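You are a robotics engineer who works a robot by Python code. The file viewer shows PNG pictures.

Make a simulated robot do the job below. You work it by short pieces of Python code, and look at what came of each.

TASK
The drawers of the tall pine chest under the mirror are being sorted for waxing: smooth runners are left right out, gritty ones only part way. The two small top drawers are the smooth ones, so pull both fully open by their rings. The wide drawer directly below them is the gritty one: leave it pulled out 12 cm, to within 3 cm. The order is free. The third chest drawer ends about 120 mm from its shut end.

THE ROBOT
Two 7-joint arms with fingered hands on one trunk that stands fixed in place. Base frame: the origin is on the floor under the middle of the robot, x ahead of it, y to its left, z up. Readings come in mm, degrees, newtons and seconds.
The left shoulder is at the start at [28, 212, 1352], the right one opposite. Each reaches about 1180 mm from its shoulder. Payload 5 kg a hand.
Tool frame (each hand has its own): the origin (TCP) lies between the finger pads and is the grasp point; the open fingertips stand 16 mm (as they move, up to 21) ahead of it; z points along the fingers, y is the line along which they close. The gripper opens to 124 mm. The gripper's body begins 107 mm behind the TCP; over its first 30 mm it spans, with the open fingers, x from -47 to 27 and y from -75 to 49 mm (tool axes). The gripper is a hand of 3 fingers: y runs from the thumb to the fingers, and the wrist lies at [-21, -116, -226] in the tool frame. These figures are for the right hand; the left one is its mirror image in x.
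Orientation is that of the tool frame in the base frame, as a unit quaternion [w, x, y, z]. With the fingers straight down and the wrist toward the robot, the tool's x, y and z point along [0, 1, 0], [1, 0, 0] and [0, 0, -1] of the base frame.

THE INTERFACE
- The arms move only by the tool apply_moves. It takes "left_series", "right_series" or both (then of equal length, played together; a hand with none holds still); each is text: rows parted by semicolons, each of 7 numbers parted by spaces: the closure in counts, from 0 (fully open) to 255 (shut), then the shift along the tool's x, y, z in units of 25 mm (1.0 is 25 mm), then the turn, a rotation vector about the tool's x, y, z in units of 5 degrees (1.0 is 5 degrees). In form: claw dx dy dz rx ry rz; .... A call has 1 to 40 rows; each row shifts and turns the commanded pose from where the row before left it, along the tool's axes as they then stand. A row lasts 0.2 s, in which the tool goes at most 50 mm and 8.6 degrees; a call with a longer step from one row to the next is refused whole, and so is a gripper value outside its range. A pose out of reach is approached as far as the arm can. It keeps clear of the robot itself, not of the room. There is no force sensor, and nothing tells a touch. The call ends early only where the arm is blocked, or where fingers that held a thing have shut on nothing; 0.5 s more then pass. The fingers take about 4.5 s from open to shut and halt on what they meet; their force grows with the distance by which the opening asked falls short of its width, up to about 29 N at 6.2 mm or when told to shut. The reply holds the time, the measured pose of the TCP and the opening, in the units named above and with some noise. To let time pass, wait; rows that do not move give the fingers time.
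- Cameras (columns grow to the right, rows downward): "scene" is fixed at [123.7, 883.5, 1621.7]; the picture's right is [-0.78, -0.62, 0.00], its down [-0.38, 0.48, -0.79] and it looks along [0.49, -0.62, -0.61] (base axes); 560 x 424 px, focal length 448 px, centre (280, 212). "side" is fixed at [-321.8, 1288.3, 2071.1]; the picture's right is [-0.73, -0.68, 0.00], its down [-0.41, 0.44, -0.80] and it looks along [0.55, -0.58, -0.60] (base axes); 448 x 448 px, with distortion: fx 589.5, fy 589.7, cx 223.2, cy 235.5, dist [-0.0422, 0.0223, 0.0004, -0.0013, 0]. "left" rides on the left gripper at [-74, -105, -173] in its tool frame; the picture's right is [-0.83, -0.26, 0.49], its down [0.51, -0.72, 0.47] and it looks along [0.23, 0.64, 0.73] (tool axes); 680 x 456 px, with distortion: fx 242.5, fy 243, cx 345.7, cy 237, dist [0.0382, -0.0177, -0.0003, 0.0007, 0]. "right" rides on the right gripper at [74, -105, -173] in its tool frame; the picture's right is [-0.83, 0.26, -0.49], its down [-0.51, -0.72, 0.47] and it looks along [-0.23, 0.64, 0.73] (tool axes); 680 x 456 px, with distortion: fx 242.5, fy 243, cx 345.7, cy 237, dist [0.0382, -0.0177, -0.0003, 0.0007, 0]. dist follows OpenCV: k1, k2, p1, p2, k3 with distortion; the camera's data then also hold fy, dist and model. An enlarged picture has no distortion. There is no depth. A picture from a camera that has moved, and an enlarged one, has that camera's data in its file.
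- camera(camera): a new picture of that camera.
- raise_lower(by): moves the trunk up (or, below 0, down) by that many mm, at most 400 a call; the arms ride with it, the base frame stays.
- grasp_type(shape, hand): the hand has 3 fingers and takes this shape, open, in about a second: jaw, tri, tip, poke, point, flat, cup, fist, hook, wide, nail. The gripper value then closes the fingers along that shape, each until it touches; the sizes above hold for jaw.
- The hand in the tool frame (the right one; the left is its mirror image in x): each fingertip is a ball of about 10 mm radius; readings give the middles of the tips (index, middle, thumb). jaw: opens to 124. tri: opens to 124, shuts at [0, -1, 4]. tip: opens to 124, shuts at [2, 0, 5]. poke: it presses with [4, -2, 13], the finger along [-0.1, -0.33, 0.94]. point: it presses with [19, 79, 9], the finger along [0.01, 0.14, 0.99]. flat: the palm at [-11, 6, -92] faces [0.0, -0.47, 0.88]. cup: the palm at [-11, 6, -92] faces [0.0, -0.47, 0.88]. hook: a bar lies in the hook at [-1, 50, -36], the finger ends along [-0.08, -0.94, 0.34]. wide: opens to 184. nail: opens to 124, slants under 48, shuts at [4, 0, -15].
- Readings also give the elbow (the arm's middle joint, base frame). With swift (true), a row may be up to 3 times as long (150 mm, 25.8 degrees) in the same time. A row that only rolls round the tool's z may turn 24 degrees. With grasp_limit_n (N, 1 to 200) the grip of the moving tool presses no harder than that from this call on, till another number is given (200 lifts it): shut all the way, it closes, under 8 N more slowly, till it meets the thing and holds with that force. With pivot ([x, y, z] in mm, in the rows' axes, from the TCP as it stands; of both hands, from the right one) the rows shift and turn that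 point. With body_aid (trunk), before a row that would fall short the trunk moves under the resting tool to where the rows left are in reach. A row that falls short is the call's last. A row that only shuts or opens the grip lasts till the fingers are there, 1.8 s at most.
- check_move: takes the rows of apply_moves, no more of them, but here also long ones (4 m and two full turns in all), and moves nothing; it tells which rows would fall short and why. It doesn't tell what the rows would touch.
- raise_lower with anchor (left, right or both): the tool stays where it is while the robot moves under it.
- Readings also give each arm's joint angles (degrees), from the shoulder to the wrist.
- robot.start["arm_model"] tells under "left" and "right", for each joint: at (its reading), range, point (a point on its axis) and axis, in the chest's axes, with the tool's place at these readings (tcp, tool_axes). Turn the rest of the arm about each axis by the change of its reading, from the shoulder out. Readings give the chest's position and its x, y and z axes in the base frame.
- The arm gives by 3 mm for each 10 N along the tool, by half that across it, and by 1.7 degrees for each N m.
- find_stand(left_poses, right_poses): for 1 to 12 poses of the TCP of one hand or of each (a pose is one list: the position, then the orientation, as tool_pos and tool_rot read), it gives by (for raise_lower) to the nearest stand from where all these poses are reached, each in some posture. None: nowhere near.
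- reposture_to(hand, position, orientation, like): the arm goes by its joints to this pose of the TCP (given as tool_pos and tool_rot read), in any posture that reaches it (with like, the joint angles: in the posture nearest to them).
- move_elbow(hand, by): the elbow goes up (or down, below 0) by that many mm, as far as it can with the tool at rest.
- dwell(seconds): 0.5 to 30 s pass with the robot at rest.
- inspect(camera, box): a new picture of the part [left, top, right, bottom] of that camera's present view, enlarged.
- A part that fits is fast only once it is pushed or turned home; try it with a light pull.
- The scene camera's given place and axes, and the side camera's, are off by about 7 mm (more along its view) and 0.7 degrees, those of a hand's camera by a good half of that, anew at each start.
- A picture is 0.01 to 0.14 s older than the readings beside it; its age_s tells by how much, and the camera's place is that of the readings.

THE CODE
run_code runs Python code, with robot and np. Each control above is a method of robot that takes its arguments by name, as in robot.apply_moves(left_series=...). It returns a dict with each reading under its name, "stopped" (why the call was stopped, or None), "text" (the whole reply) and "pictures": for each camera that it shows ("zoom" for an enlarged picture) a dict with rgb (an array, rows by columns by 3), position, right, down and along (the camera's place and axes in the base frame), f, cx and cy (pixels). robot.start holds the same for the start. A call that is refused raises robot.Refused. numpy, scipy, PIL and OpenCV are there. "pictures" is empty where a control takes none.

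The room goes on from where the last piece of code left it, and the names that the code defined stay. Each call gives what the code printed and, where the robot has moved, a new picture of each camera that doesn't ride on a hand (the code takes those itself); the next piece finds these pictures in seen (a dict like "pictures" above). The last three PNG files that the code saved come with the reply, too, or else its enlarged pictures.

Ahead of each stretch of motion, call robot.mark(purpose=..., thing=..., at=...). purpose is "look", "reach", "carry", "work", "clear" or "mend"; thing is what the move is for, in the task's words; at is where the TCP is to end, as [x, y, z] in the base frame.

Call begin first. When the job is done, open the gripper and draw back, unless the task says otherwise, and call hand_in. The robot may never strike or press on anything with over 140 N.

Request:
begin()

```text
The code runs in /workdir/runs/start0.
clock: 0.0
left_tool_pos: [478.7, 501.2, 1265.4]
left_tool_rot: [0.0, 0.708, 0.707, 0.0]
left_gripper_width: 123.1
left_shape: jaw
left_fingertips: [[-9.4, 70.9, 3.9], [15.6, 71.1, 5.2], [-0.2, -71.6, 2.1]]
left_joint angles: [7.3, 72.4, 39.0, 126.7, 76.6, -93.4, 24.7]
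left_elbow: [43.9, 674.6, 1226.9]
right_tool_pos: [786.1, 110.1, 1249.1]
right_tool_rot: [0.0, 0.707, 0.707, 0.0]
right_gripper_width: 123.6
right_shape: jaw
right_fingertips: [[8.5, 71.3, 4.0], [-16.1, 71.6, 4.5], [0.3, -72.2, 2.1]]
right_joint angles: [99.8, 14.3, -70.2, 86.7, 50.5, -94.0, 63.9]
right_elbow: [500.5, -294.3, 1338.0]
trunk travel left (down, up): [-535.0, 28.0]
chest position: [8.8, 1.0, 1356.1]
chest axes: [[0.9731, 0.0004, -0.2302], [-0.0004, 1.0, 0.0], [0.2302, 0.0001, 0.9731]]
at 0 s; pictures: scene, side
```

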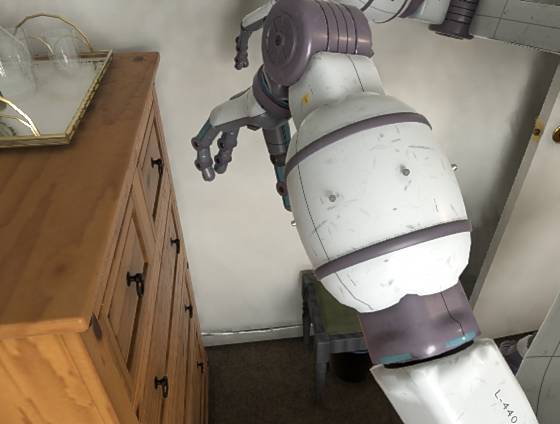

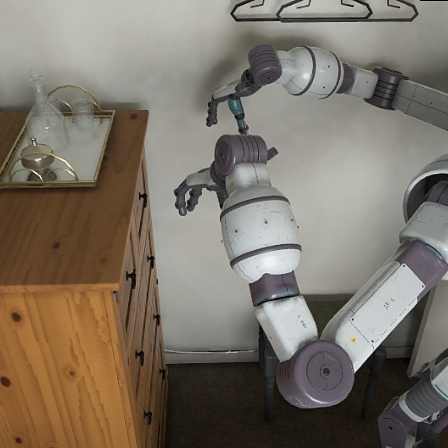

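```python
from PIL import Image
import cv2, json
print(robot.start.keys())
print(robot.start['text'])
print(robot.start['arm_model'])
P0={}
for c in ['scene','side','left','right']:
    r=robot.camera(camera=c)
    P0[c]=r['pictures'][c]
    print(c,{k:v for k,v in P0[c].items() if k!='rgb'})
Image.fromarray(P0['left']['rgb']).resize((1360,912),Image.LANCZOS).save('l.png')
Image.fromarray(P0['right']['rgb']).resize((1360,912),Image.LANCZOS).save('r.png')
```

```text
dict_keys(['stopped', 'text', 'clock', 'left_tool_pos', 'left_tool_rot', 'left_gripper_width', 'left_shape', 'left_fingertips', 'left_joint angles', 'left_elbow', 'right_tool_pos', 'right_tool_rot', 'right_gripper_width', 'right_shape', 'right_fingertips', 'right_joint angles', 'right_elbow', 'trunk travel left (down, up)', 'chest position', 'chest axes', 'pictures', 'arm_model'])
clock: 0.0
left_tool_pos: [478.7, 501.2, 1265.4]
left_tool_rot: [0.0, 0.708, 0.707, 0.0]
left_gripper_width: 123.1
left_shape: jaw
left_fingertips: [[-9.4, 70.9, 3.9], [15.6, 71.1, 5.2], [-0.2, -71.6, 2.1]]
left_joint angles: [7.3, 72.4, 39.0, 126.7, 76.6, -93.4, 24.7]
left_elbow: [43.9, 674.6, 1226.9]
right_tool_pos: [786.1, 110.1, 1249.1]
right_tool_rot: [0.0, 0.707, 0.707, 0.0]
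right_gripper_width: 123.6
right_shape: jaw
right_fingertips: [[8.5, 71.3, 4.0], [-16.1, 71.6, 4.5], [0.3, -72.2, 2.1]]
right_joint angles: [99.8, 14.3, -70.2, 86.7, 50.5, -94.0, 63.9]
right_elbow: [500.5, -294.3, 1338.0]
trunk travel left (down, up): [-535.0, 28.0]
chest position: [8.8, 1.0, 1356.1]
chest axes: [[0.9731, 0.0004, -0.2302], [-0.0004, 1.0, 0.0], [0.2302, 0.0001, 0.9731]]
{'left': {'at': [7.28, 72.42, 39.05, 126.65, 76.58, -93.38, 24.67], 'range': [[-66.0, 170.0], [-23.0, 147.0], [-147.0, 147.0], [2.0, 144.0], [-164.0, 164.0], [-115.0, 115.0], [-172.0, 172.0]], 'point': [[20.0, 127.9, 0.0], [20.0, 211.7, 0.0], [25.5, 348.5, -43.0], [63.2, 674.6, -118.4], [154.7, 647.3, -8.2], [315.1, 522.3, 212.7], [357.4, 522.3, 177.6]], 'axis': [[0.0, -1.0, 0.0], [0.9919, 0.0, 0.1267], [-0.0383, -0.9533, 0.2996], [0.7187, -0.2346, -0.6546], [-0.5341, 0.4164, -0.7357], [-0.2663, -0.9088, -0.3211], [-0.7695, -0.0002, 0.6386]], 'slides': [False, False, False, False, False, False, False], 'tcp': [479.7, 500.9, 19.9], 'tool_axes': [[-0.0003, 1.0, -0.0001], [0.9731, 0.0003, 0.2302], [0.2302, 0.0, -0.9731]]}, 'right': {'at': [99.83, 14.28, -70.24, 86.68, 50.53, -94.0, 63.94], 'range': [[-66.0, 170.0], [-23.0, 147.0], [-147.0, 147.0], [2.0, 144.0], [-164.0, 164.0], [-115.0, 115.0], [-172.0, 172.0]], 'point': [[20.0, -128.0, 0.0], [20.0, -211.7, 0.0], [157.0, -247.1, 23.7], [482.9, -297.0, 92.6], [548.7, -181.1, 151.6], [616.6, 88.0, 266.3], [658.9, 88.1, 231.1]], 'axis': [[0.0, -1.0, 0.0], [0.1708, 0.0, -0.9853], [0.9549, -0.2467, 0.1655], [-0.2429, -0.3276, 0.9131], [0.226, 0.8962, 0.3817], [0.5739, -0.4391, 0.6913], [0.7694, 0.0001, -0.6387]], 'slides': [False, False, False, False, False, False, False], 'tcp': [781.2, 109.4, 73.4], 'tool_axes': [[-0.0002, 1.0, -0.0001], [0.9732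, 0.0002, 0.2301], [0.2301, -0.0001, -0.9732]]}}
scene {'position': array([ 123.7,  883.5, 1621.7]), 'right': array([-0.7824, -0.6227,  0.    ]), 'down': array([-0.3815,  0.4794, -0.7903]), 'along': array([ 0.4921, -0.6184, -0.6127]), 'f': 448.4, 'cx': 280.0, 'cy': 212.0, 'age_s': 0.077}
side {'position': array([-321.8, 1288.3, 2071.1]), 'right': array([-0.7292, -0.6843,  0.    ]), 'down': array([-0.4134,  0.4406, -0.7969]), 'along': array([ 0.5453, -0.5811, -0.6042]), 'f': 589.5, 'cx': 223.2, 'cy': 235.5, 'fy': 589.7, 'dist': array([-0.0422,  0.0223,  0.0004, -0.0013,  0.    ]), 'model': 'radial', 'age_s': 0.08}
left {'position': array([ 372.8,  427.6, 1438.5]), 'right': array([-0.2603, -0.831 , -0.4917]), 'down': array([-0.7214,  0.5058, -0.4729]), 'along': array([ 0.6417,  0.2316, -0.7311]), 'f': 242.5, 'cx': 345.7, 'cy': 237.0, 'fy': 243.0, 'dist': array([ 0.0382, -0.0177, -0.0003,  0.0007,  0.    ]), 'model': 'radial', 'age_s': 0.086}
right {'position': array([ 680.3,  183.2, 1419.8]), 'right': array([ 0.2623, -0.8301,  0.492 ]), 'down': array([-0.7217, -0.5073, -0.471 ]), 'along': array([ 0.6405, -0.2316, -0.7322]), 'f': 242.5, 'cx': 345.7, 'cy': 237.0, 'fy': 243.0, 'dist': array([ 0.0382, -0.0177, -0.0003,  0.0007,  0.    ]), 'model': 'radial', 'age_s': 0.066}
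at 0 s; pictures: l.png, r.png
```

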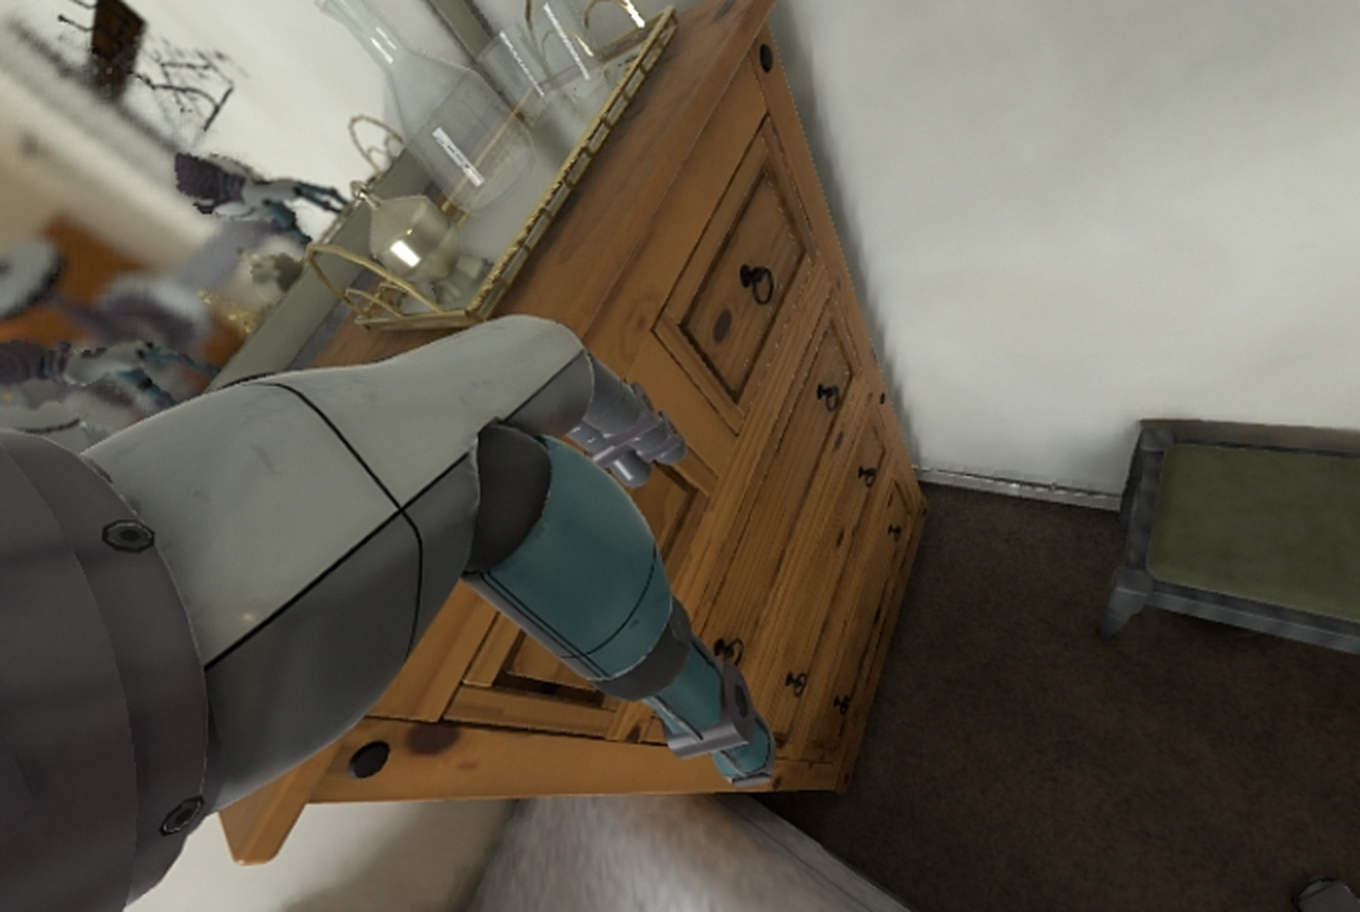

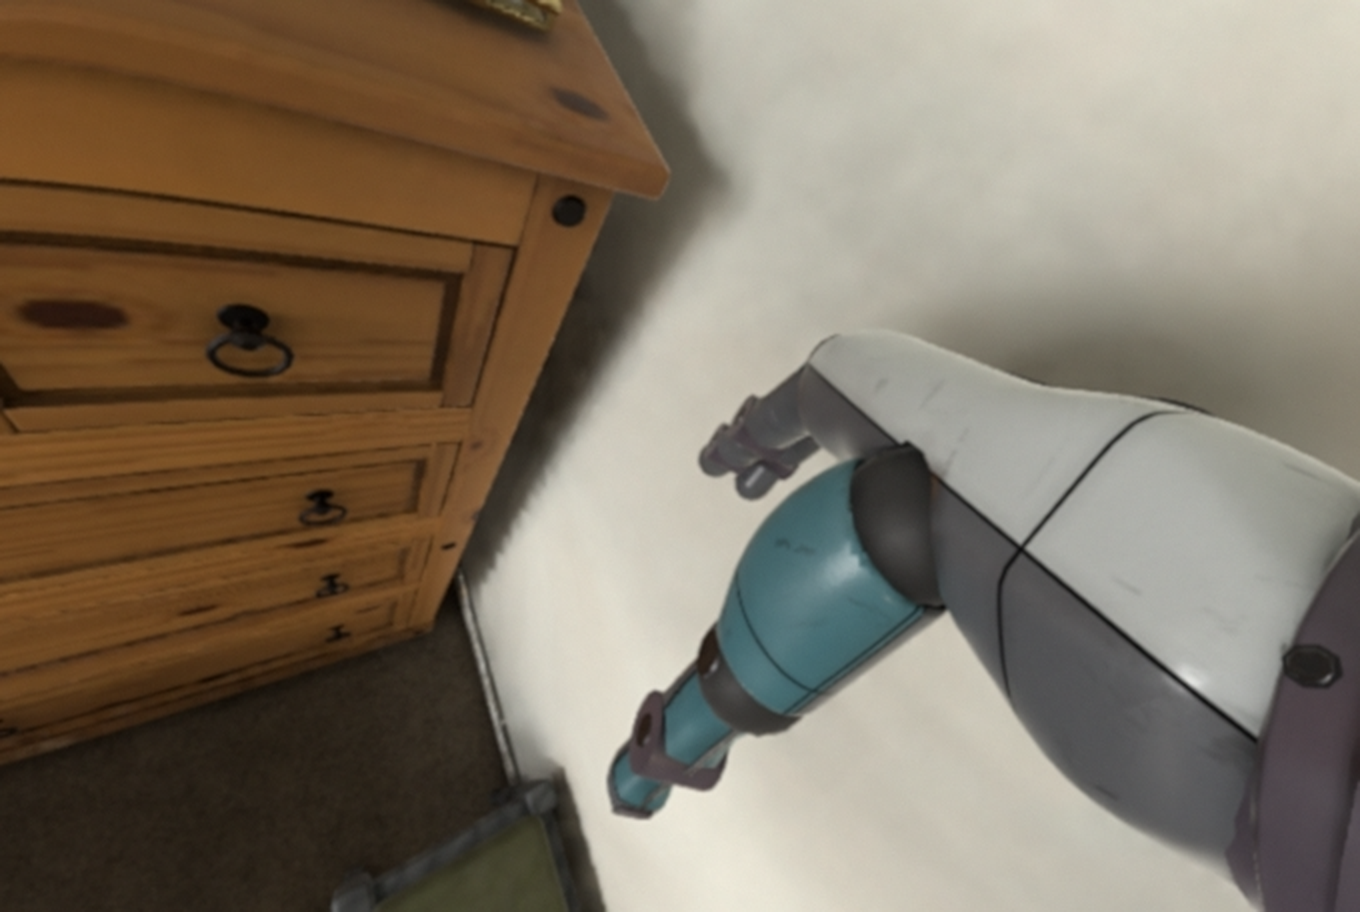

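```python
Z={}
def zoom(cam,box,name=None):
    r=robot.inspect(camera=cam,box=box)
    p=r['pictures']['zoom']
    if name: Z[name]=p
    print(name,p['rgb'].shape,{k:v for k,v in p.items() if k!='rgb'})
    return p
zoom('right',[85,135,165,205],'r_tr')
zoom('left',[350,115,410,170],'l_tr')
zoom('scene',[120,135,200,200],'s_tr')
```

```text
r_tr (455, 680, 3) {'position': array([ 680.3,  183.2, 1419.8]), 'right': array([ 0.2623, -0.8301,  0.492 ]), 'down': array([-0.7217, -0.5073, -0.471 ]), 'along': array([ 0.6405, -0.2316, -0.7322]), 'f': 1605.0, 'cx': 1775.8, 'cy': 661.9, 'age_s': 0.066}
l_tr (455, 680, 3) {'position': array([ 372.8,  427.6, 1438.5]), 'right': array([-0.2603, -0.831 , -0.4917]), 'down': array([-0.7214,  0.5058, -0.4729]), 'along': array([ 0.6417,  0.2316, -0.7311]), 'f': 2037.3, 'cx': 53.9, 'cy': 1014.1, 'age_s': 0.086}
s_tr (424, 560, 3) {'position': array([ 123.7,  883.5, 1621.7]), 'right': array([-0.7824, -0.6227,  0.    ]), 'down': array([-0.3815,  0.4794, -0.7903]), 'along': array([ 0.4921, -0.6184, -0.6127]), 'f': 2924.8, 'cx': 1062.8, 'cy': 502.3, 'age_s': 0.077}
at 0 s; pictures: 006_zoom.png, 007_zoom.png, 008_zoom.png
```

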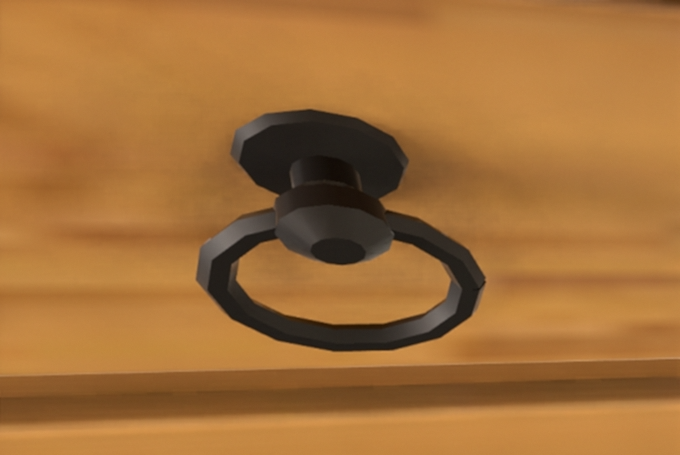

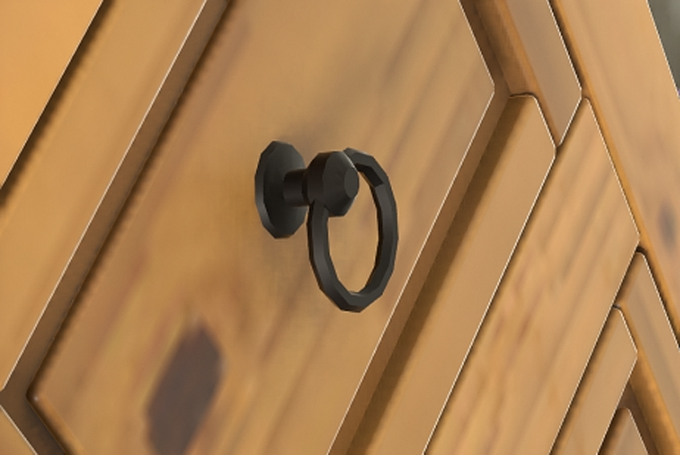

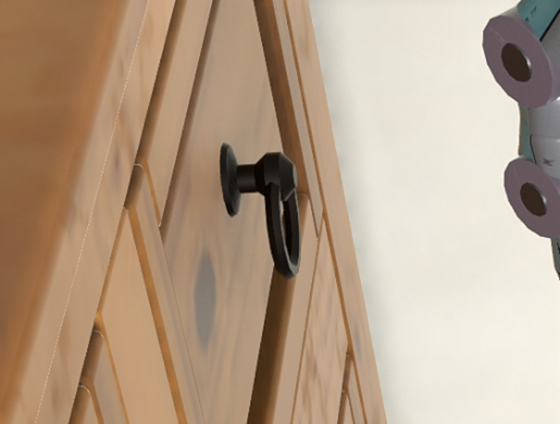

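```python
def ray(p,u,v):
    fy=p.get('fy',p['f'])
    if 'dist' in p and p['dist'] is not None:
        K=np.array([[p['f'],0,p['cx']],[0,fy,p['cy']],[0,0,1]])
        x,y=cv2.undistortPoints(np.array([[[u,v]]],float),K,np.array(p['dist'],float))[0,0]
    else:
        x=(u-p['cx'])/p['f'];y=(v-p['cy'])/fy
    d=x*np.array(p['right'])+y*np.array(p['down'])+np.array(p['along'])
    return np.array(p['position'],float),d/np.linalg.norm(d)
def tri(obs):
    A=np.zeros((3,3));b=np.zeros(3);R=[]
    for p,u,v in obs:
        o,d=ray(p,u,v);M=np.eye(3)-np.outer(d,d);A+=M;b+=M@o;R.append((o,d,M))
    x=np.linalg.solve(A,b)
    return x,[round(float(np.linalg.norm(M@(x-o))),1) for o,d,M in R]
def proj(p,X):
    X=np.array(X,float)-p['position']
    x=X@p['right']/(X@p['along']);y=X@p['down']/(X@p['along'])
    if 'dist' in p and p['dist'] is not None:
        k1,k2,p1,p2,k3=p['dist'];r2=x*x+y*y;s=1+k1*r2+k2*r2*r2+k3*r2**3
        x,y=x*s+2*p1*x*y+p2*(r2+2*x*x),y*s+p1*(r2+2*y*y)+2*p2*x*y
    return np.array([x*p['f']+p['cx'],y*p.get('fy',p['f'])+p['cy']])
def hit(p,u,v,P,n):
    o,d=ray(p,u,v);return o+d*((np.array(P)-o)@n)/(d@n)
np.set_printoptions(precision=1,suppress=True)
print(tri([(Z['r_tr'],338,250),(Z['l_tr'],351,182),(Z['s_tr'],294,176)]))
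print(tri([(Z['r_tr'],338,250),(Z['l_tr'],351,182)]))
print(tri([(Z['r_tr'],320,155),(Z['l_tr'],280,189),(Z['s_tr'],228,179)]))
zoom('scene',[95,250,175,315],'s_tl')
zoom('side',[100,240,175,315],'d_tl')
zoom('side',[105,165,180,240],'d_tr')
```

```text
(array([ 859.9,  376.9, 1103.2]), [1.6, 4.3, 3.2])
(array([ 856.4,  374.8, 1108.7]), [1.7, 1.7])
(array([ 875.4,  392.7, 1103.7]), [1.4, 4.3, 3.2])
s_tl (424, 560, 3) {'position': array([ 123.7,  883.5, 1621.7]), 'right': array([-0.8, -0.6,  0. ]), 'down': array([-0.4,  0.5, -0.8]), 'along': array([ 0.5, -0.6, -0.6]), 'f': 2924.8, 'cx': 1225.8, 'cy': -247.9, 'age_s': 0.077}
d_tl (448, 448, 3) {'position': array([-321.8, 1288.3, 2071.1]), 'right': array([-0.7, -0.7,  0. ]), 'down': array([-0.4,  0.4, -0.8]), 'along': array([ 0.5, -0.6, -0.6]), 'f': 3512.3, 'cx': 735.3, 'cy': -26.7, 'age_s': 0.08}
d_tr (448, 448, 3) {'position': array([-321.8, 1288.3, 2071.1]), 'right': array([-0.7, -0.7,  0. ]), 'down': array([-0.4,  0.4, -0.8]), 'along': array([ 0.5, -0.6, -0.6]), 'f': 3512.3, 'cx': 705.3, 'cy': 420.8, 'age_s': 0.08}
at 0 s; pictures: 009_zoom.png, 010_zoom.png, 011_zoom.png
```

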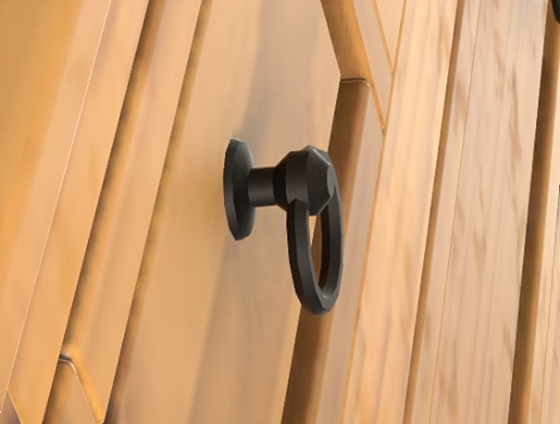

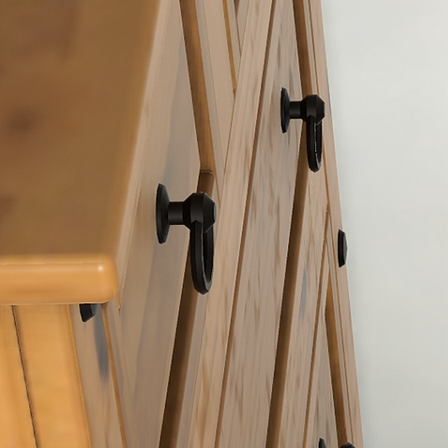

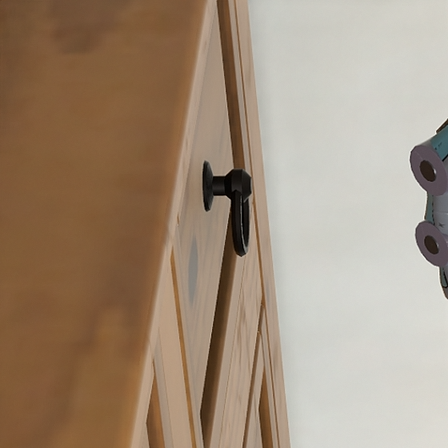

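```python
zoom('scene',[125,355,205,415],'s_wl')
zoom('left',[335,300,395,350],'l_wl')
zoom('side',[105,320,180,395],'d_wl')
```

```text
s_wl (424, 560, 3) {'position': array([ 123.7,  883.5, 1621.7]), 'right': array([-0.8, -0.6,  0. ]), 'down': array([-0.4,  0.5, -0.8]), 'along': array([ 0.5, -0.6, -0.6]), 'f': 3138.7, 'cx': 1085.0, 'cy': -999.0, 'age_s': 0.077}
l_wl (455, 680, 3) {'position': array([ 372.8,  427.6, 1438.5]), 'right': array([-0.3, -0.8, -0.5]), 'down': array([-0.7,  0.5, -0.5]), 'along': array([ 0.6,  0.2, -0.7]), 'f': 2236.7, 'cx': 163.0, 'cy': -577.7, 'age_s': 0.086}
d_wl (448, 448, 3) {'position': array([-321.8, 1288.3, 2071.1]), 'right': array([-0.7, -0.7,  0. ]), 'down': array([-0.4,  0.4, -0.8]), 'along': array([ 0.5, -0.6, -0.6]), 'f': 3500.5, 'cx': 704.2, 'cy': -502.2, 'age_s': 0.08}
at 0 s; pictures: 012_zoom.png, 013_zoom.png, 014_zoom.png
```

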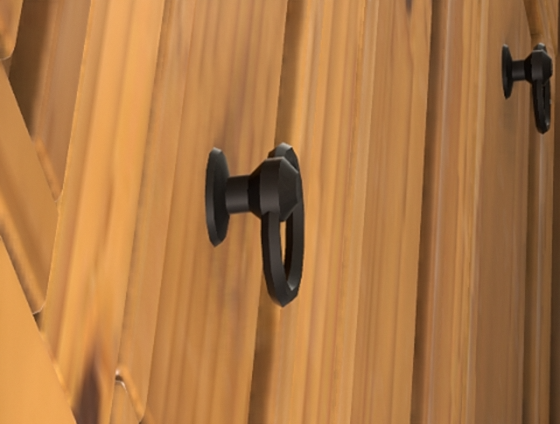

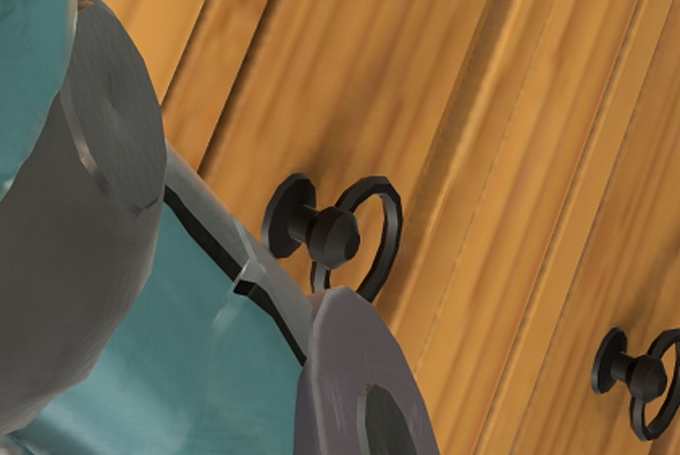

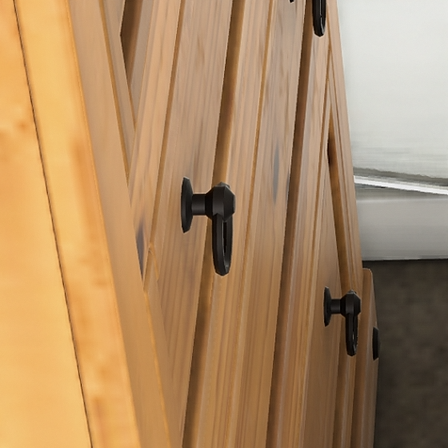

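```python
zoom('scene',[135,215,215,275],'s_wr')
zoom('left',[385,175,445,225],'l_wr')
zoom('right',[130,230,190,280],'r_wr')
```

```text
s_wr (424, 560, 3) {'position': array([ 123.7,  883.5, 1621.7]), 'right': array([-0.8, -0.6,  0. ]), 'down': array([-0.4,  0.5, -0.8]), 'along': array([ 0.5, -0.6, -0.6]), 'f': 3138.7, 'cx': 1015.0, 'cy': -19.0, 'age_s': 0.077}
l_wr (455, 680, 3) {'position': array([ 372.8,  427.6, 1438.5]), 'right': array([-0.3, -0.8, -0.5]), 'down': array([-0.7,  0.5, -0.5]), 'along': array([ 0.6,  0.2, -0.7]), 'f': 2217.8, 'cx': -290.5, 'cy': 563.9, 'age_s': 0.086}
r_wr (455, 680, 3) {'position': array([ 680.3,  183.2, 1419.8]), 'right': array([ 0.3, -0.8,  0.5]), 'down': array([-0.7, -0.5, -0.5]), 'along': array([ 0.6, -0.2, -0.7]), 'f': 2241.4, 'cx': 2031.6, 'cy': 63.0, 'age_s': 0.066}
at 0 s; pictures: 015_zoom.png, 016_zoom.png, 017_zoom.png
```

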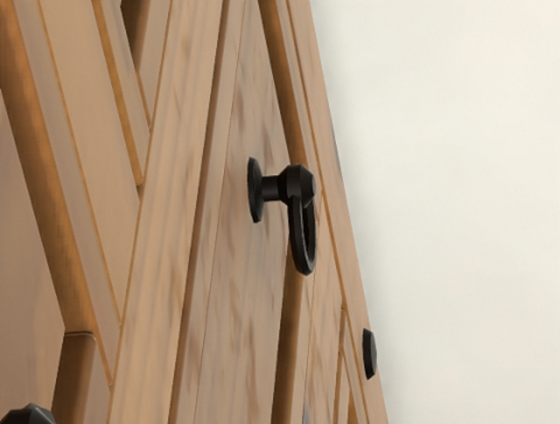

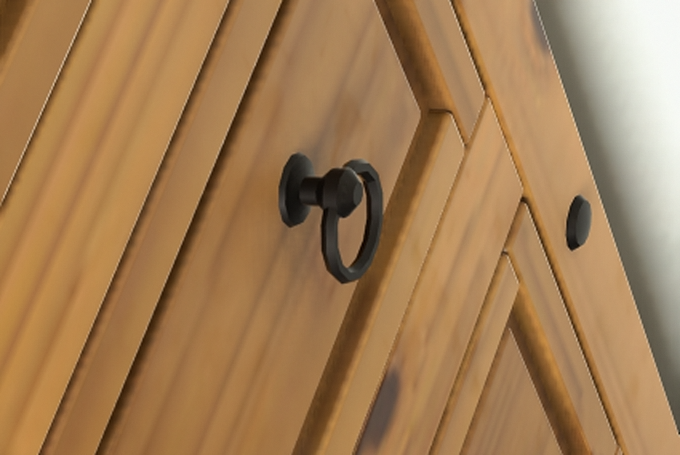

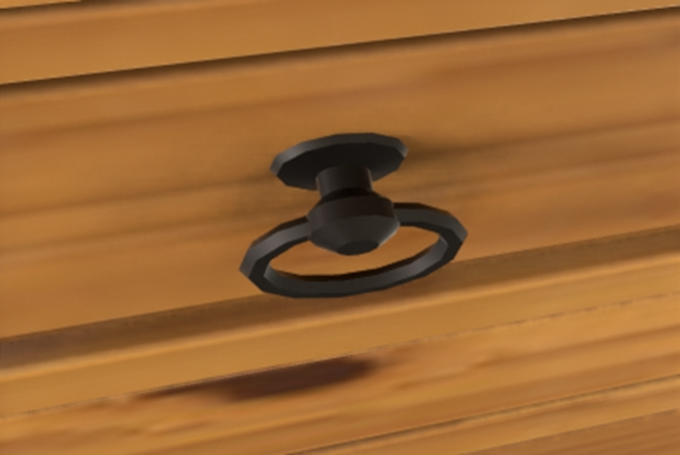

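```python
zoom('scene',[50,295,130,355],'s_cl')
zoom('left',[100,345,235,440],'l_cl')
zoom('right',[240,65,345,135],'r_cr')
```

```text
s_cl (424, 560, 3) {'position': array([ 123.7,  883.5, 1621.7]), 'right': array([-0.8, -0.6,  0. ]), 'down': array([-0.4,  0.5, -0.8]), 'along': array([ 0.5, -0.6, -0.6]), 'f': 3138.7, 'cx': 1610.0, 'cy': -579.0, 'age_s': 0.077}
l_cl (455, 680, 3) {'position': array([ 372.8,  427.6, 1438.5]), 'right': array([-0.3, -0.8, -0.5]), 'down': array([-0.7,  0.5, -0.5]), 'along': array([ 0.6,  0.2, -0.7]), 'f': 1170.7, 'cx': 1189.2, 'cy': -511.4, 'age_s': 0.086}
r_cr (455, 680, 3) {'position': array([ 680.3,  183.2, 1419.8]), 'right': array([ 0.3, -0.8,  0.5]), 'down': array([-0.7, -0.5, -0.5]), 'along': array([ 0.6, -0.2, -0.7]), 'f': 1586.9, 'cx': 684.7, 'cy': 1110.1, 'age_s': 0.066}
at 0 s; pictures: 018_zoom.png, 019_zoom.png, 020_zoom.png
```

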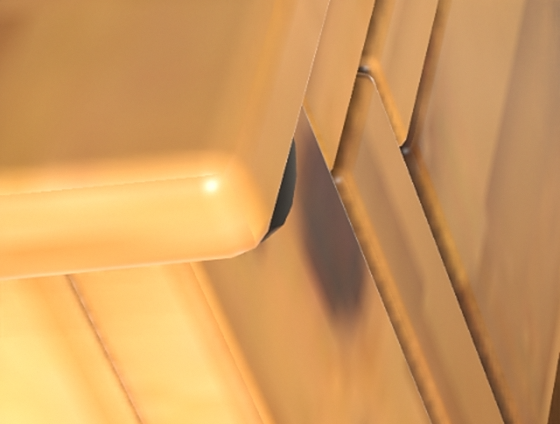

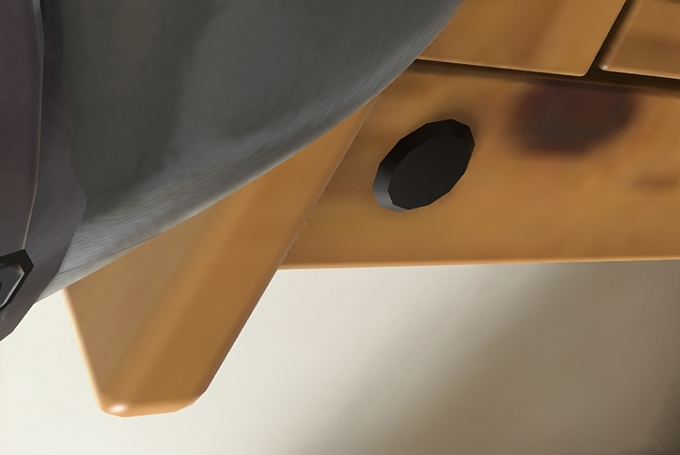

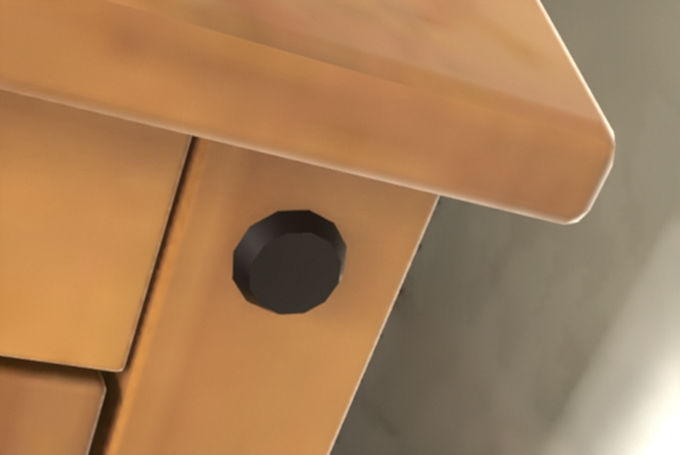

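```python
zoom('scene',[115,40,215,115],'s_cr')
zoom('left',[335,0,440,70],'l_cr')
zoom('side',[105,95,180,170],'d_cr')
```

```text
s_cr (424, 560, 3) {'position': array([ 123.7,  883.5, 1621.7]), 'right': array([-0.8, -0.6,  0. ]), 'down': array([-0.4,  0.5, -0.8]), 'along': array([ 0.5, -0.6, -0.6]), 'f': 2510.9, 'cx': 924.0, 'cy': 965.2, 'age_s': 0.077}
l_cr (455, 680, 3) {'position': array([ 372.8,  427.6, 1438.5]), 'right': array([-0.3, -0.8, -0.5]), 'down': array([-0.7,  0.5, -0.5]), 'along': array([ 0.6,  0.2, -0.7]), 'f': 1598.2, 'cx': 69.8, 'cy': 1530.5, 'age_s': 0.086}
d_cr (448, 448, 3) {'position': array([-321.8, 1288.3, 2071.1]), 'right': array([-0.7, -0.7,  0. ]), 'down': array([-0.4,  0.4, -0.8]), 'along': array([ 0.5, -0.6, -0.6]), 'f': 3496.5, 'cx': 703.7, 'cy': 836.4, 'age_s': 0.08}
at 0 s; pictures: 021_zoom.png, 022_zoom.png, 023_zoom.png
```

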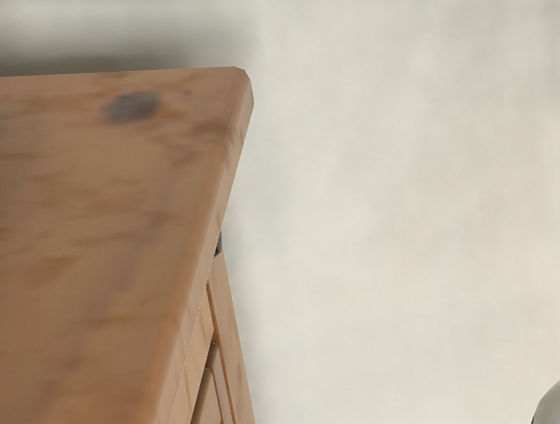

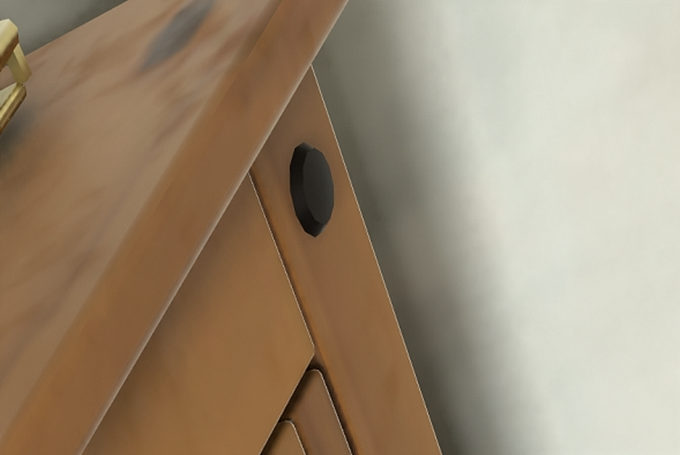

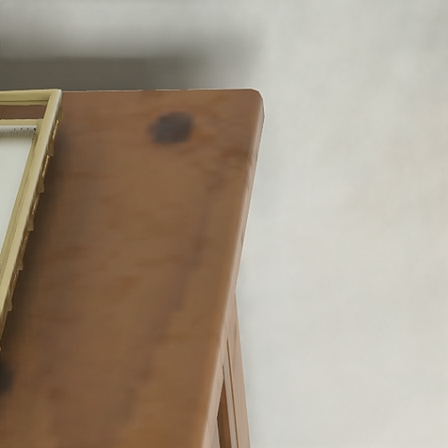

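```python
from scipy.optimize import least_squares
from scipy.spatial.transform import Rotation as Rot, Slerp
def q2R(q): return Rot.from_quat([q[1],q[2],q[3],q[0]]).as_matrix()
def R2q(R):
    q=Rot.from_matrix(R).as_quat(); return [float(q[3]),float(q[0]),float(q[1]),float(q[2])]
OBS={
'TR':[('r_tr',338,250),('l_tr',351,182),('s_tr',294,176),('d_tr',250,183)],
'TL':[('s_tl',331,180),('d_tl',214,211)],
'WR':[('s_wr',313,185),('l_wr',357,194),('r_wr',357,247),('d_tl',323,108)],
'WL':[('s_wl',298,187),('l_wl',352,245),('d_wl',234,203)],
'pTR':[('r_tr',320,157),('l_tr',282,189),('s_tr',230,179),('d_tr',208,186)],
'pTL':[('s_tl',240,189),('d_tl',163,213)],
'pWR':[('s_wr',256,190),('l_wr',296,190),('r_wr',340,163),('d_tl',285,110)],
'pWL':[('s_wl',218,197),('l_wl',290,217),('d_wl',187,205)],
'SR':[('r_cr',295,272),('l_cr',318,187)],'SL':[('l_cl',429,172)],
'MR':[('s_wr',372,353),('l_wr',583,222),('d_tl',344,248)],
'cR':[('r_cr',575,222),('s_cr',253,104),('d_cr',263,118)],'cL':[('l_cl',198,400),('s_cl',255,250),('d_tl',115,300)],
'CR':[('r_cr',611,135),('s_cr',241,69),('d_cr',258,91)],'CL':[('l_cl',108,412),('s_cl',225,165),('d_tl',108,258)],
}
names=['x0','y0','th','a','b','z1','z2','d','c','e','z3','z4','w','f','z5','z6']
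x0=np.array([700,520,-43,210,260,1105,890,22,420,15,1220,700,470,10,1250,1280]+[0]*24,float)
def frame(m):
    t=np.radians(m['th']);u=np.array([np.cos(t),np.sin(t),0]);n=np.array([np.sin(t),-np.cos(t),0])
    return np.array([m['x0'],m['y0'],0]),u,n
def pts(m):
    O,u,n=frame(m);W=lambda a,b,c:O+a*u+b*n+np.array([0,0,c])
    o={}
    for s,k in((1,'R'),(-1,'L')):
        o['T'+k]=W(s*m['a'],0,m['z1']);o['W'+k]=W(s*m['b'],0,m['z2'])
        o['pT'+k]=W(s*m['a'],-m['d'],m['z1']);o['pW'+k]=W(s*m['b'],-m['d'],m['z2'])
        o['S'+k]=W(s*m['c'],-m['e'],m['z3']);o['M'+k]=W(s*m['c'],-m['e'],m['z4'])
        o['c'+k]=W(s*m['w'],m['f'],m['z5']);o['C'+k]=W(s*m['w'],m['f'],m['z6'])
    return o
def corr(p,c):
    M=np.array([p['right'],p['down'],p['along']]).T
    M2=M@Rot.from_rotvec(np.radians(c[3:])).as_matrix()
    q=dict(p);q['position']=p['position']+M@c[:3];q['right'],q['down'],q['along']=M2.T
    return q
CI={'s':0,'d':1,'l':2,'r':3}
def res(x):
    m=dict(zip(names,x));C=x[16:].reshape(4,6);o=pts(m);r=[]
    for k,l in OBS.items():
        for z,u,v in l:
            p=corr(Z[z],C[CI[z[0]]]);s=7 if k[0] in 'cC' else 2
            r+=list((proj(p,o[k])-[u,v])/s)
    for i in range(4):
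        r+=list(C[i,:3]/(np.array([4,4,6]) if i<2 else np.array([2.4,2.4,3.5])))+list(C[i,3:]/(0.45 if i<2 else 0.27))
    return np.array(r)
S=least_squares(res,x0)
m=dict(zip(names,S.x));C=S.x[16:].reshape(4,6)
sd=np.sqrt(np.diag(np.linalg.inv(S.jac.T@S.jac)))
np.set_printoptions(precision=2,suppress=True)
print({k:(round(v,1),round(s,1)) for (k,v),s in zip(m.items(),sd)});print(C,S.cost,np.abs(S.fun).max())
for k,v in pts(m).items():print(k,v)
O,U,N=frame(m);UP=np.array([0,0,1.]);print(O,U,N)
def W(a,b,c): return O+a*U+b*N+c*UP
def toC(X): X=np.array(X)-O; return np.array([X@U,X@N,X[2]])
def cz(z): return corr(Z[z],C[CI[z[0]]])
# ring outline
for nn in (-6,-8,-10):
  print(nn)
  for z,l in {'r_tr':[(196,275),(486,285),(345,351),(345,324)],'l_tr':[(350,312),(398,230),(308,240),(360,150)]}.items():
    print(z,[toC(hit(cz(z),u,v,W(0,nn,0),N)) for u,v in l])
pr=corr(P0['right'],C[3]);pl=corr(P0['left'],C[2])
print('drawer corners',[toC(hit(pr,u/2,v/2,W(0,-16,0),N)) for u,v in [(517,248),(472,407),(460,443),(438,516),(462,275),(442,392)]])
print([toC(hit(pl,u/2,v/2,W(0,-16,0),N)) for u,v in [(768,115),(653,329),(738,434),(442,720),(612,738)]])
print('floor wall',[toC(hit(pl,u/2,v/2,[0,0,0],UP)) for u,v in [(925,485),(1115,512),(1105,632),(845,792),(720,797),(910,910)]],[toC(hit(pr,u/2,v/2,[0,0,0],UP)) for u,v in [(455,590),(508,780)]])
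print('robot in chest frame',toC([0,0,0]),toC(robot.start['left_tool_pos']),toC(robot.start['right_tool_pos']),toC([28,212,1352]),toC([28,-212,1352]),toC(robot.start['left_elbow']),toC(robot.start['right_elbow']))
```

```text
{'x0': (np.float64(735.8), np.float64(2.5)), 'y0': (np.float64(504.0), np.float64(1.8)), 'th': (np.float64(-45.0), np.float64(0.1)), 'a': (np.float64(180.0), np.float64(0.7)), 'b': (np.float64(205.8), np.float64(0.9)), 'z1': (np.float64(1099.3), np.float64(2.6)), 'z2': (np.float64(837.5), np.float64(3.6)), 'd': (np.float64(21.9), np.float64(0.3)), 'c': (np.float64(358.7), np.float64(1.7)), 'e': (np.float64(15.5), np.float64(0.8)), 'z3': (np.float64(1219.0), np.float64(2.5)), 'z4': (np.float64(600.1), np.float64(4.9)), 'w': (np.float64(403.0), np.float64(1.8)), 'f': (np.float64(0.6), np.float64(0.7)), 'z5': (np.float64(1254.0), np.float64(2.3)), 'z6': (np.float64(1272.2), np.float64(2.3))}
[[  1.67   0.02 -12.9   -0.2   -0.01   0.54]
 [ -1.42  -0.6    8.14  -0.06  -0.38   0.05]
 [ -0.14   0.83  -0.97  -0.49   0.12   0.12]
 [  0.68  -0.11   3.02   0.12   0.15   0.04]] 12.470596819897313 2.149583289536651
TR [ 862.98  376.62 1099.29]
WR [881.2  358.37 837.48]
pTR [ 878.45  392.07 1099.29]
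pWR [896.67 373.82 837.48]
SR [1000.25  261.11 1218.98]
MR [1000.25  261.11  600.09]
cR [1020.12  218.42 1254.03]
CR [1020.12  218.42 1272.23]
TL [ 608.66  631.34 1099.29]
WL [590.44 649.59 837.48]
pTL [ 624.13  646.78 1099.29]
pWL [605.91 665.04 837.48]
SL [ 493.36  768.79 1218.98]
ML [493.36 768.79 600.09]
cL [ 450.7   788.72 1254.03]
CL [ 450.7   788.72 1272.23]
[735.82 503.98   0.  ] [ 0.71 -0.71  0.  ] [-0.71 -0.71  0.  ]
-6
r_tr [array([ 158.73,   -6.  , 1084.33]), array([ 201.63,   -6.  , 1081.08]), array([ 177.11,   -6.  , 1060.08]), array([ 178.16,   -6.  , 1068.96])]
l_tr [array([ 162.47,   -6.  , 1069.67]), array([ 196.43,   -6.  , 1065.79]), array([ 161.23,   -6.  , 1098.  ]), array([ 196.87,   -6.  , 1094.79])]
-8
r_tr [array([ 158.5 ,   -8.  , 1081.87]), array([ 201.71,   -8.  , 1078.59]), array([ 177.01,   -8.  , 1057.44]), array([ 178.07,   -8.  , 1066.39])]
l_tr [array([ 164.78,   -8.  , 1067.35]), array([ 198.95,   -8.  , 1063.44]), array([ 163.53,   -8.  , 1095.85]), array([ 199.39,   -8.  , 1092.62])]
-10
r_tr [array([ 158.26,  -10.  , 1079.41]), array([ 201.8 ,  -10.  , 1076.11]), array([ 176.91,  -10.  , 1054.8 ]), array([ 177.98,  -10.  , 1063.81])]
l_tr [array([ 167.08,  -10.  , 1065.02]), array([ 201.46,  -10.  , 1061.09]), array([ 165.82,  -10.  , 1093.7 ]), array([ 201.91,  -10.  , 1090.45])]
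drawer corners [array([ 329.74,  -16.  , 1185.69]), array([329.81, -16.  , 995.18]), array([328.18, -16.  , 927.96]), array([326.92, -16.  , 737.96]), array([ 298.24,  -16.  , 1157.25]), array([ 300.28,  -16.  , 1021.79])]
[array([ 322.53,  -16.  , 1183.95]), array([  27.73,  -16.  , 1185.48]), array([ 29.1 , -16.  , 998.02]), array([-329.01,  -16.  , 1185.2 ]), array([-328.79,  -16.  ,  986.01])]
floor wall [array([463.95, -43.63,   0.  ]), array([472.09, 382.7 ,   0.  ]), array([175.16, 401.49,   0.  ]), array([-389.14,  -18.39,    0.  ]), array([-560.29, -316.48,   -0.  ]), array([-526.52,  167.91,    0.  ])] [array([ 466.62, -101.41,    0.  ]), array([469.52, 380.97,   0.  ])]
robot in chest frame [-163.25  876.8     0.  ] [-179.7   183.92 1265.4 ] [ 314.26  242.72 1249.1 ] [-293.49  707.19 1352.  ] [   6.55 1006.77 1352.  ] [-609.62  369.09 1226.9 ] [ 398.64  730.55 1338.  ]
at 0 s; pictures: none, as the robot has not moved
```

```python
print('top back edge',[toC(hit(pl,u/2,v/2,[0,0,1275],UP)) for u,v in [(297,365),(340,305)]])
AM=robot.start['arm_model']
last=robot.start
def fk(side,q,st=None):
    st=st or last
    a=AM[side];R=np.eye(3);t=np.zeros(3);ps=[]
    for i in range(7):
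        p=np.array(a['point'][i]);ax=np.array(a['axis'][i]);ax=ax/np.linalg.norm(ax)
        ps.append(R@p+t)
        Ri=Rot.from_rotvec(ax*np.radians(q[i]-a['at'][i])).as_matrix()
        t=t+R@(p-Ri@p);R=R@Ri
    Cx=np.array(st['chest axes']).T;cp=np.array(st['chest position'])
    return Cx@(R@np.array(a['tcp'])+t)+cp,Cx@R@np.array(a['tool_axes']).T,[Cx@p+cp for p in ps]
for s in('left','right'):
    p,R,ps=fk(s,last[s+'_joint angles']);print(p,R,ps[3])
def pose(s,st=None):
    st=st or last; return np.array(st[s+'_tool_pos'],float),q2R(st[s+'_tool_rot'])
def rows_from(p0,R0,wps):
    out=[];p,R=p0,R0
    for g,p1,R1 in wps:
        d=R.T@(p1-p)/25;r=np.degrees(Rot.from_matrix(R.T@R1).as_rotvec())/5
        out.append('%d %.4f %.4f %.4f %.4f %.4f %.4f'%(round(g),*d,*r));p,R=p1,R1
    return '; '.join(out)
def ori(y,z): return np.array([np.cross(y,z),y,z]).T
def bez(P,t):
    P=[np.array(p,float) for p in P]
    while len(P)>1:P=[(1-t)*a+t*b for a,b in zip(P,P[1:])]
    return P[0]
def ease(n,k=3):
    w=np.array([min(1,(i+1)/k,(n-i)/k) for i in range(n)]);return np.cumsum(w)/w.sum()
def path(P,R0,R1,g0,g1,n,k=3):
    sl=Slerp([0,1],Rot.from_matrix([R0,R1]))
    return [(g0+(g1-g0)*t,bez(P,t),sl(min(1,t)).as_matrix()) for t in ease(n,k)]
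for s,tgt in(('left',W(-206,70,818)),('right',W(180,70,1080)),('right',W(206,70,818))):
  p0,R0=pose(s)
  for nm,y in(('y=-U',-U),('y=+U',U),('y=up',UP)):
    R1=ori(y,-N)
    wp=path([p0,tgt+N*100,tgt],R0,R1,0,100,22)+path([tgt,tgt-N*77],R1,R1,100,100,3,1)+path([tgt-N*77,tgt+N*(60 if tgt[2]<900 else 280)],R1,R1,100,100,8,1)
    r=robot.check_move(**{s+'_series':rows_from(p0,R0,wp)})
    print(s,tgt[2],nm,r['text'])
print(r.keys())
```

```text
top back edge [array([ -99.07, -551.78, 1275.  ]), array([   9.24, -570.71, 1275.  ])]
[ 479.77  501.57 1264.67] [[-0.  1. -0.]
 [ 1.  0. -0.]
 [-0. -0. -1.]] [  42.82  675.56 1226.16]
[ 785.9   110.5  1247.71] [[-0.  1.  0.]
 [ 1.  0. -0.]
 [ 0.  0. -1.]] [ 500.11 -295.97 1334.82]
left 818.0 y=-U left hand would fall short: row 19, 20, 21, 23, 24, 25 (row 19: joint 7 at its end (1 is at the shoulder); short by 7.0 mm and 5.0 degrees; another posture of the arm reaches the last pose; with body_aid the robot looks for a place from which the rows are in reach)
left fingertips at the last pose, as now bent (base frame): [[452.0, 611.0, 827.0], [453.0, 611.0, 802.0], [551.0, 508.0, 818.0]]
left 818.0 y=+U every row is in reach
left fingertips at the last pose, as now bent (base frame): [[552.0, 511.0, 809.0], [553.0, 512.0, 834.0], [450.0, 611.0, 818.0]]
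left 818.0 y=up every row is in reach
left fingertips at the last pose, as now bent (base frame): [[509.0, 554.0, 890.0], [492.0, 573.0, 890.0], [501.0, 559.0, 747.0]]
right 1080.0 y=-U every row is in reach
right fingertips at the last pose, as now bent (base frame): [[567.0, 182.0, 1070.0], [567.0, 183.0, 1095.0], [667.0, 79.0, 1079.0]]
right 1080.0 y=+U every row is in reach
right fingertips at the last pose, as now bent (base frame): [[668.0, 82.0, 1088.0], [669.0, 82.0, 1063.0], [565.0, 181.0, 1079.0]]
right 1080.0 y=up right hand would fall short: row 25 (row 25: joint 7 at its end (1 is at the shoulder); short by 5.0 mm and 0.0 degrees; another posture of the arm reaches the last pose; with body_aid the robot looks for a place from which the rows are in reach)
right fingertips at the last pose, as now bent (base frame): [[612.0, 138.0, 1150.0], [630.0, 121.0, 1151.0], [617.0, 130.0, 1007.0]]
right 818.0 y=-U right hand would fall short: row 22, 23, 24, 25 (row 22: the arm is stretched; short by 4.0 mm and 2.0 degrees; another posture of the arm reaches the last pose; with body_aid the robot looks for a place from which the rows are in reach)
right fingertips at the last pose, as now bent (base frame): [[742.0, 319.0, 809.0], [742.0, 321.0, 834.0], [841.0, 217.0, 818.0]]
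right 818.0 y=+U right hand would fall short: row 19, 20, 21, 22, 23, 24, 25 (row 19: joint 7 at its end (1 is at the shoulder); short by 10.0 mm and 4.0 degrees; another posture of the arm reaches the last pose; with body_aid the robot looks for a place from which the rows are in reach)
right fingertips at the last pose, as now bent (base frame): [[842.0, 219.0, 826.0], [843.0, 219.0, 801.0], [739.0, 318.0, 818.0]]
right 818.0 y=up right hand would fall short: row 19, 20, 21, 22, 23, 24, 25 (row 19: joint 7 at its end (1 is at the shoulder); short by 11.0 mm and 5.0 degrees; the last pose is in reach with the trunk moved by -100.0 mm; with body_aid the robot looks for a place from which the rows are in reach)
right fingertips at the last pose, as now bent (base frame): [[785.0, 275.0, 888.0], [804.0, 258.0, 889.0], [790.0, 267.0, 745.0]]
dict_keys(['stopped', 'text', 'right hand would fall short', 'right fingertips at the last pose, as now bent (base frame)', 'pictures'])
at 0 s; pictures: scene, side
```

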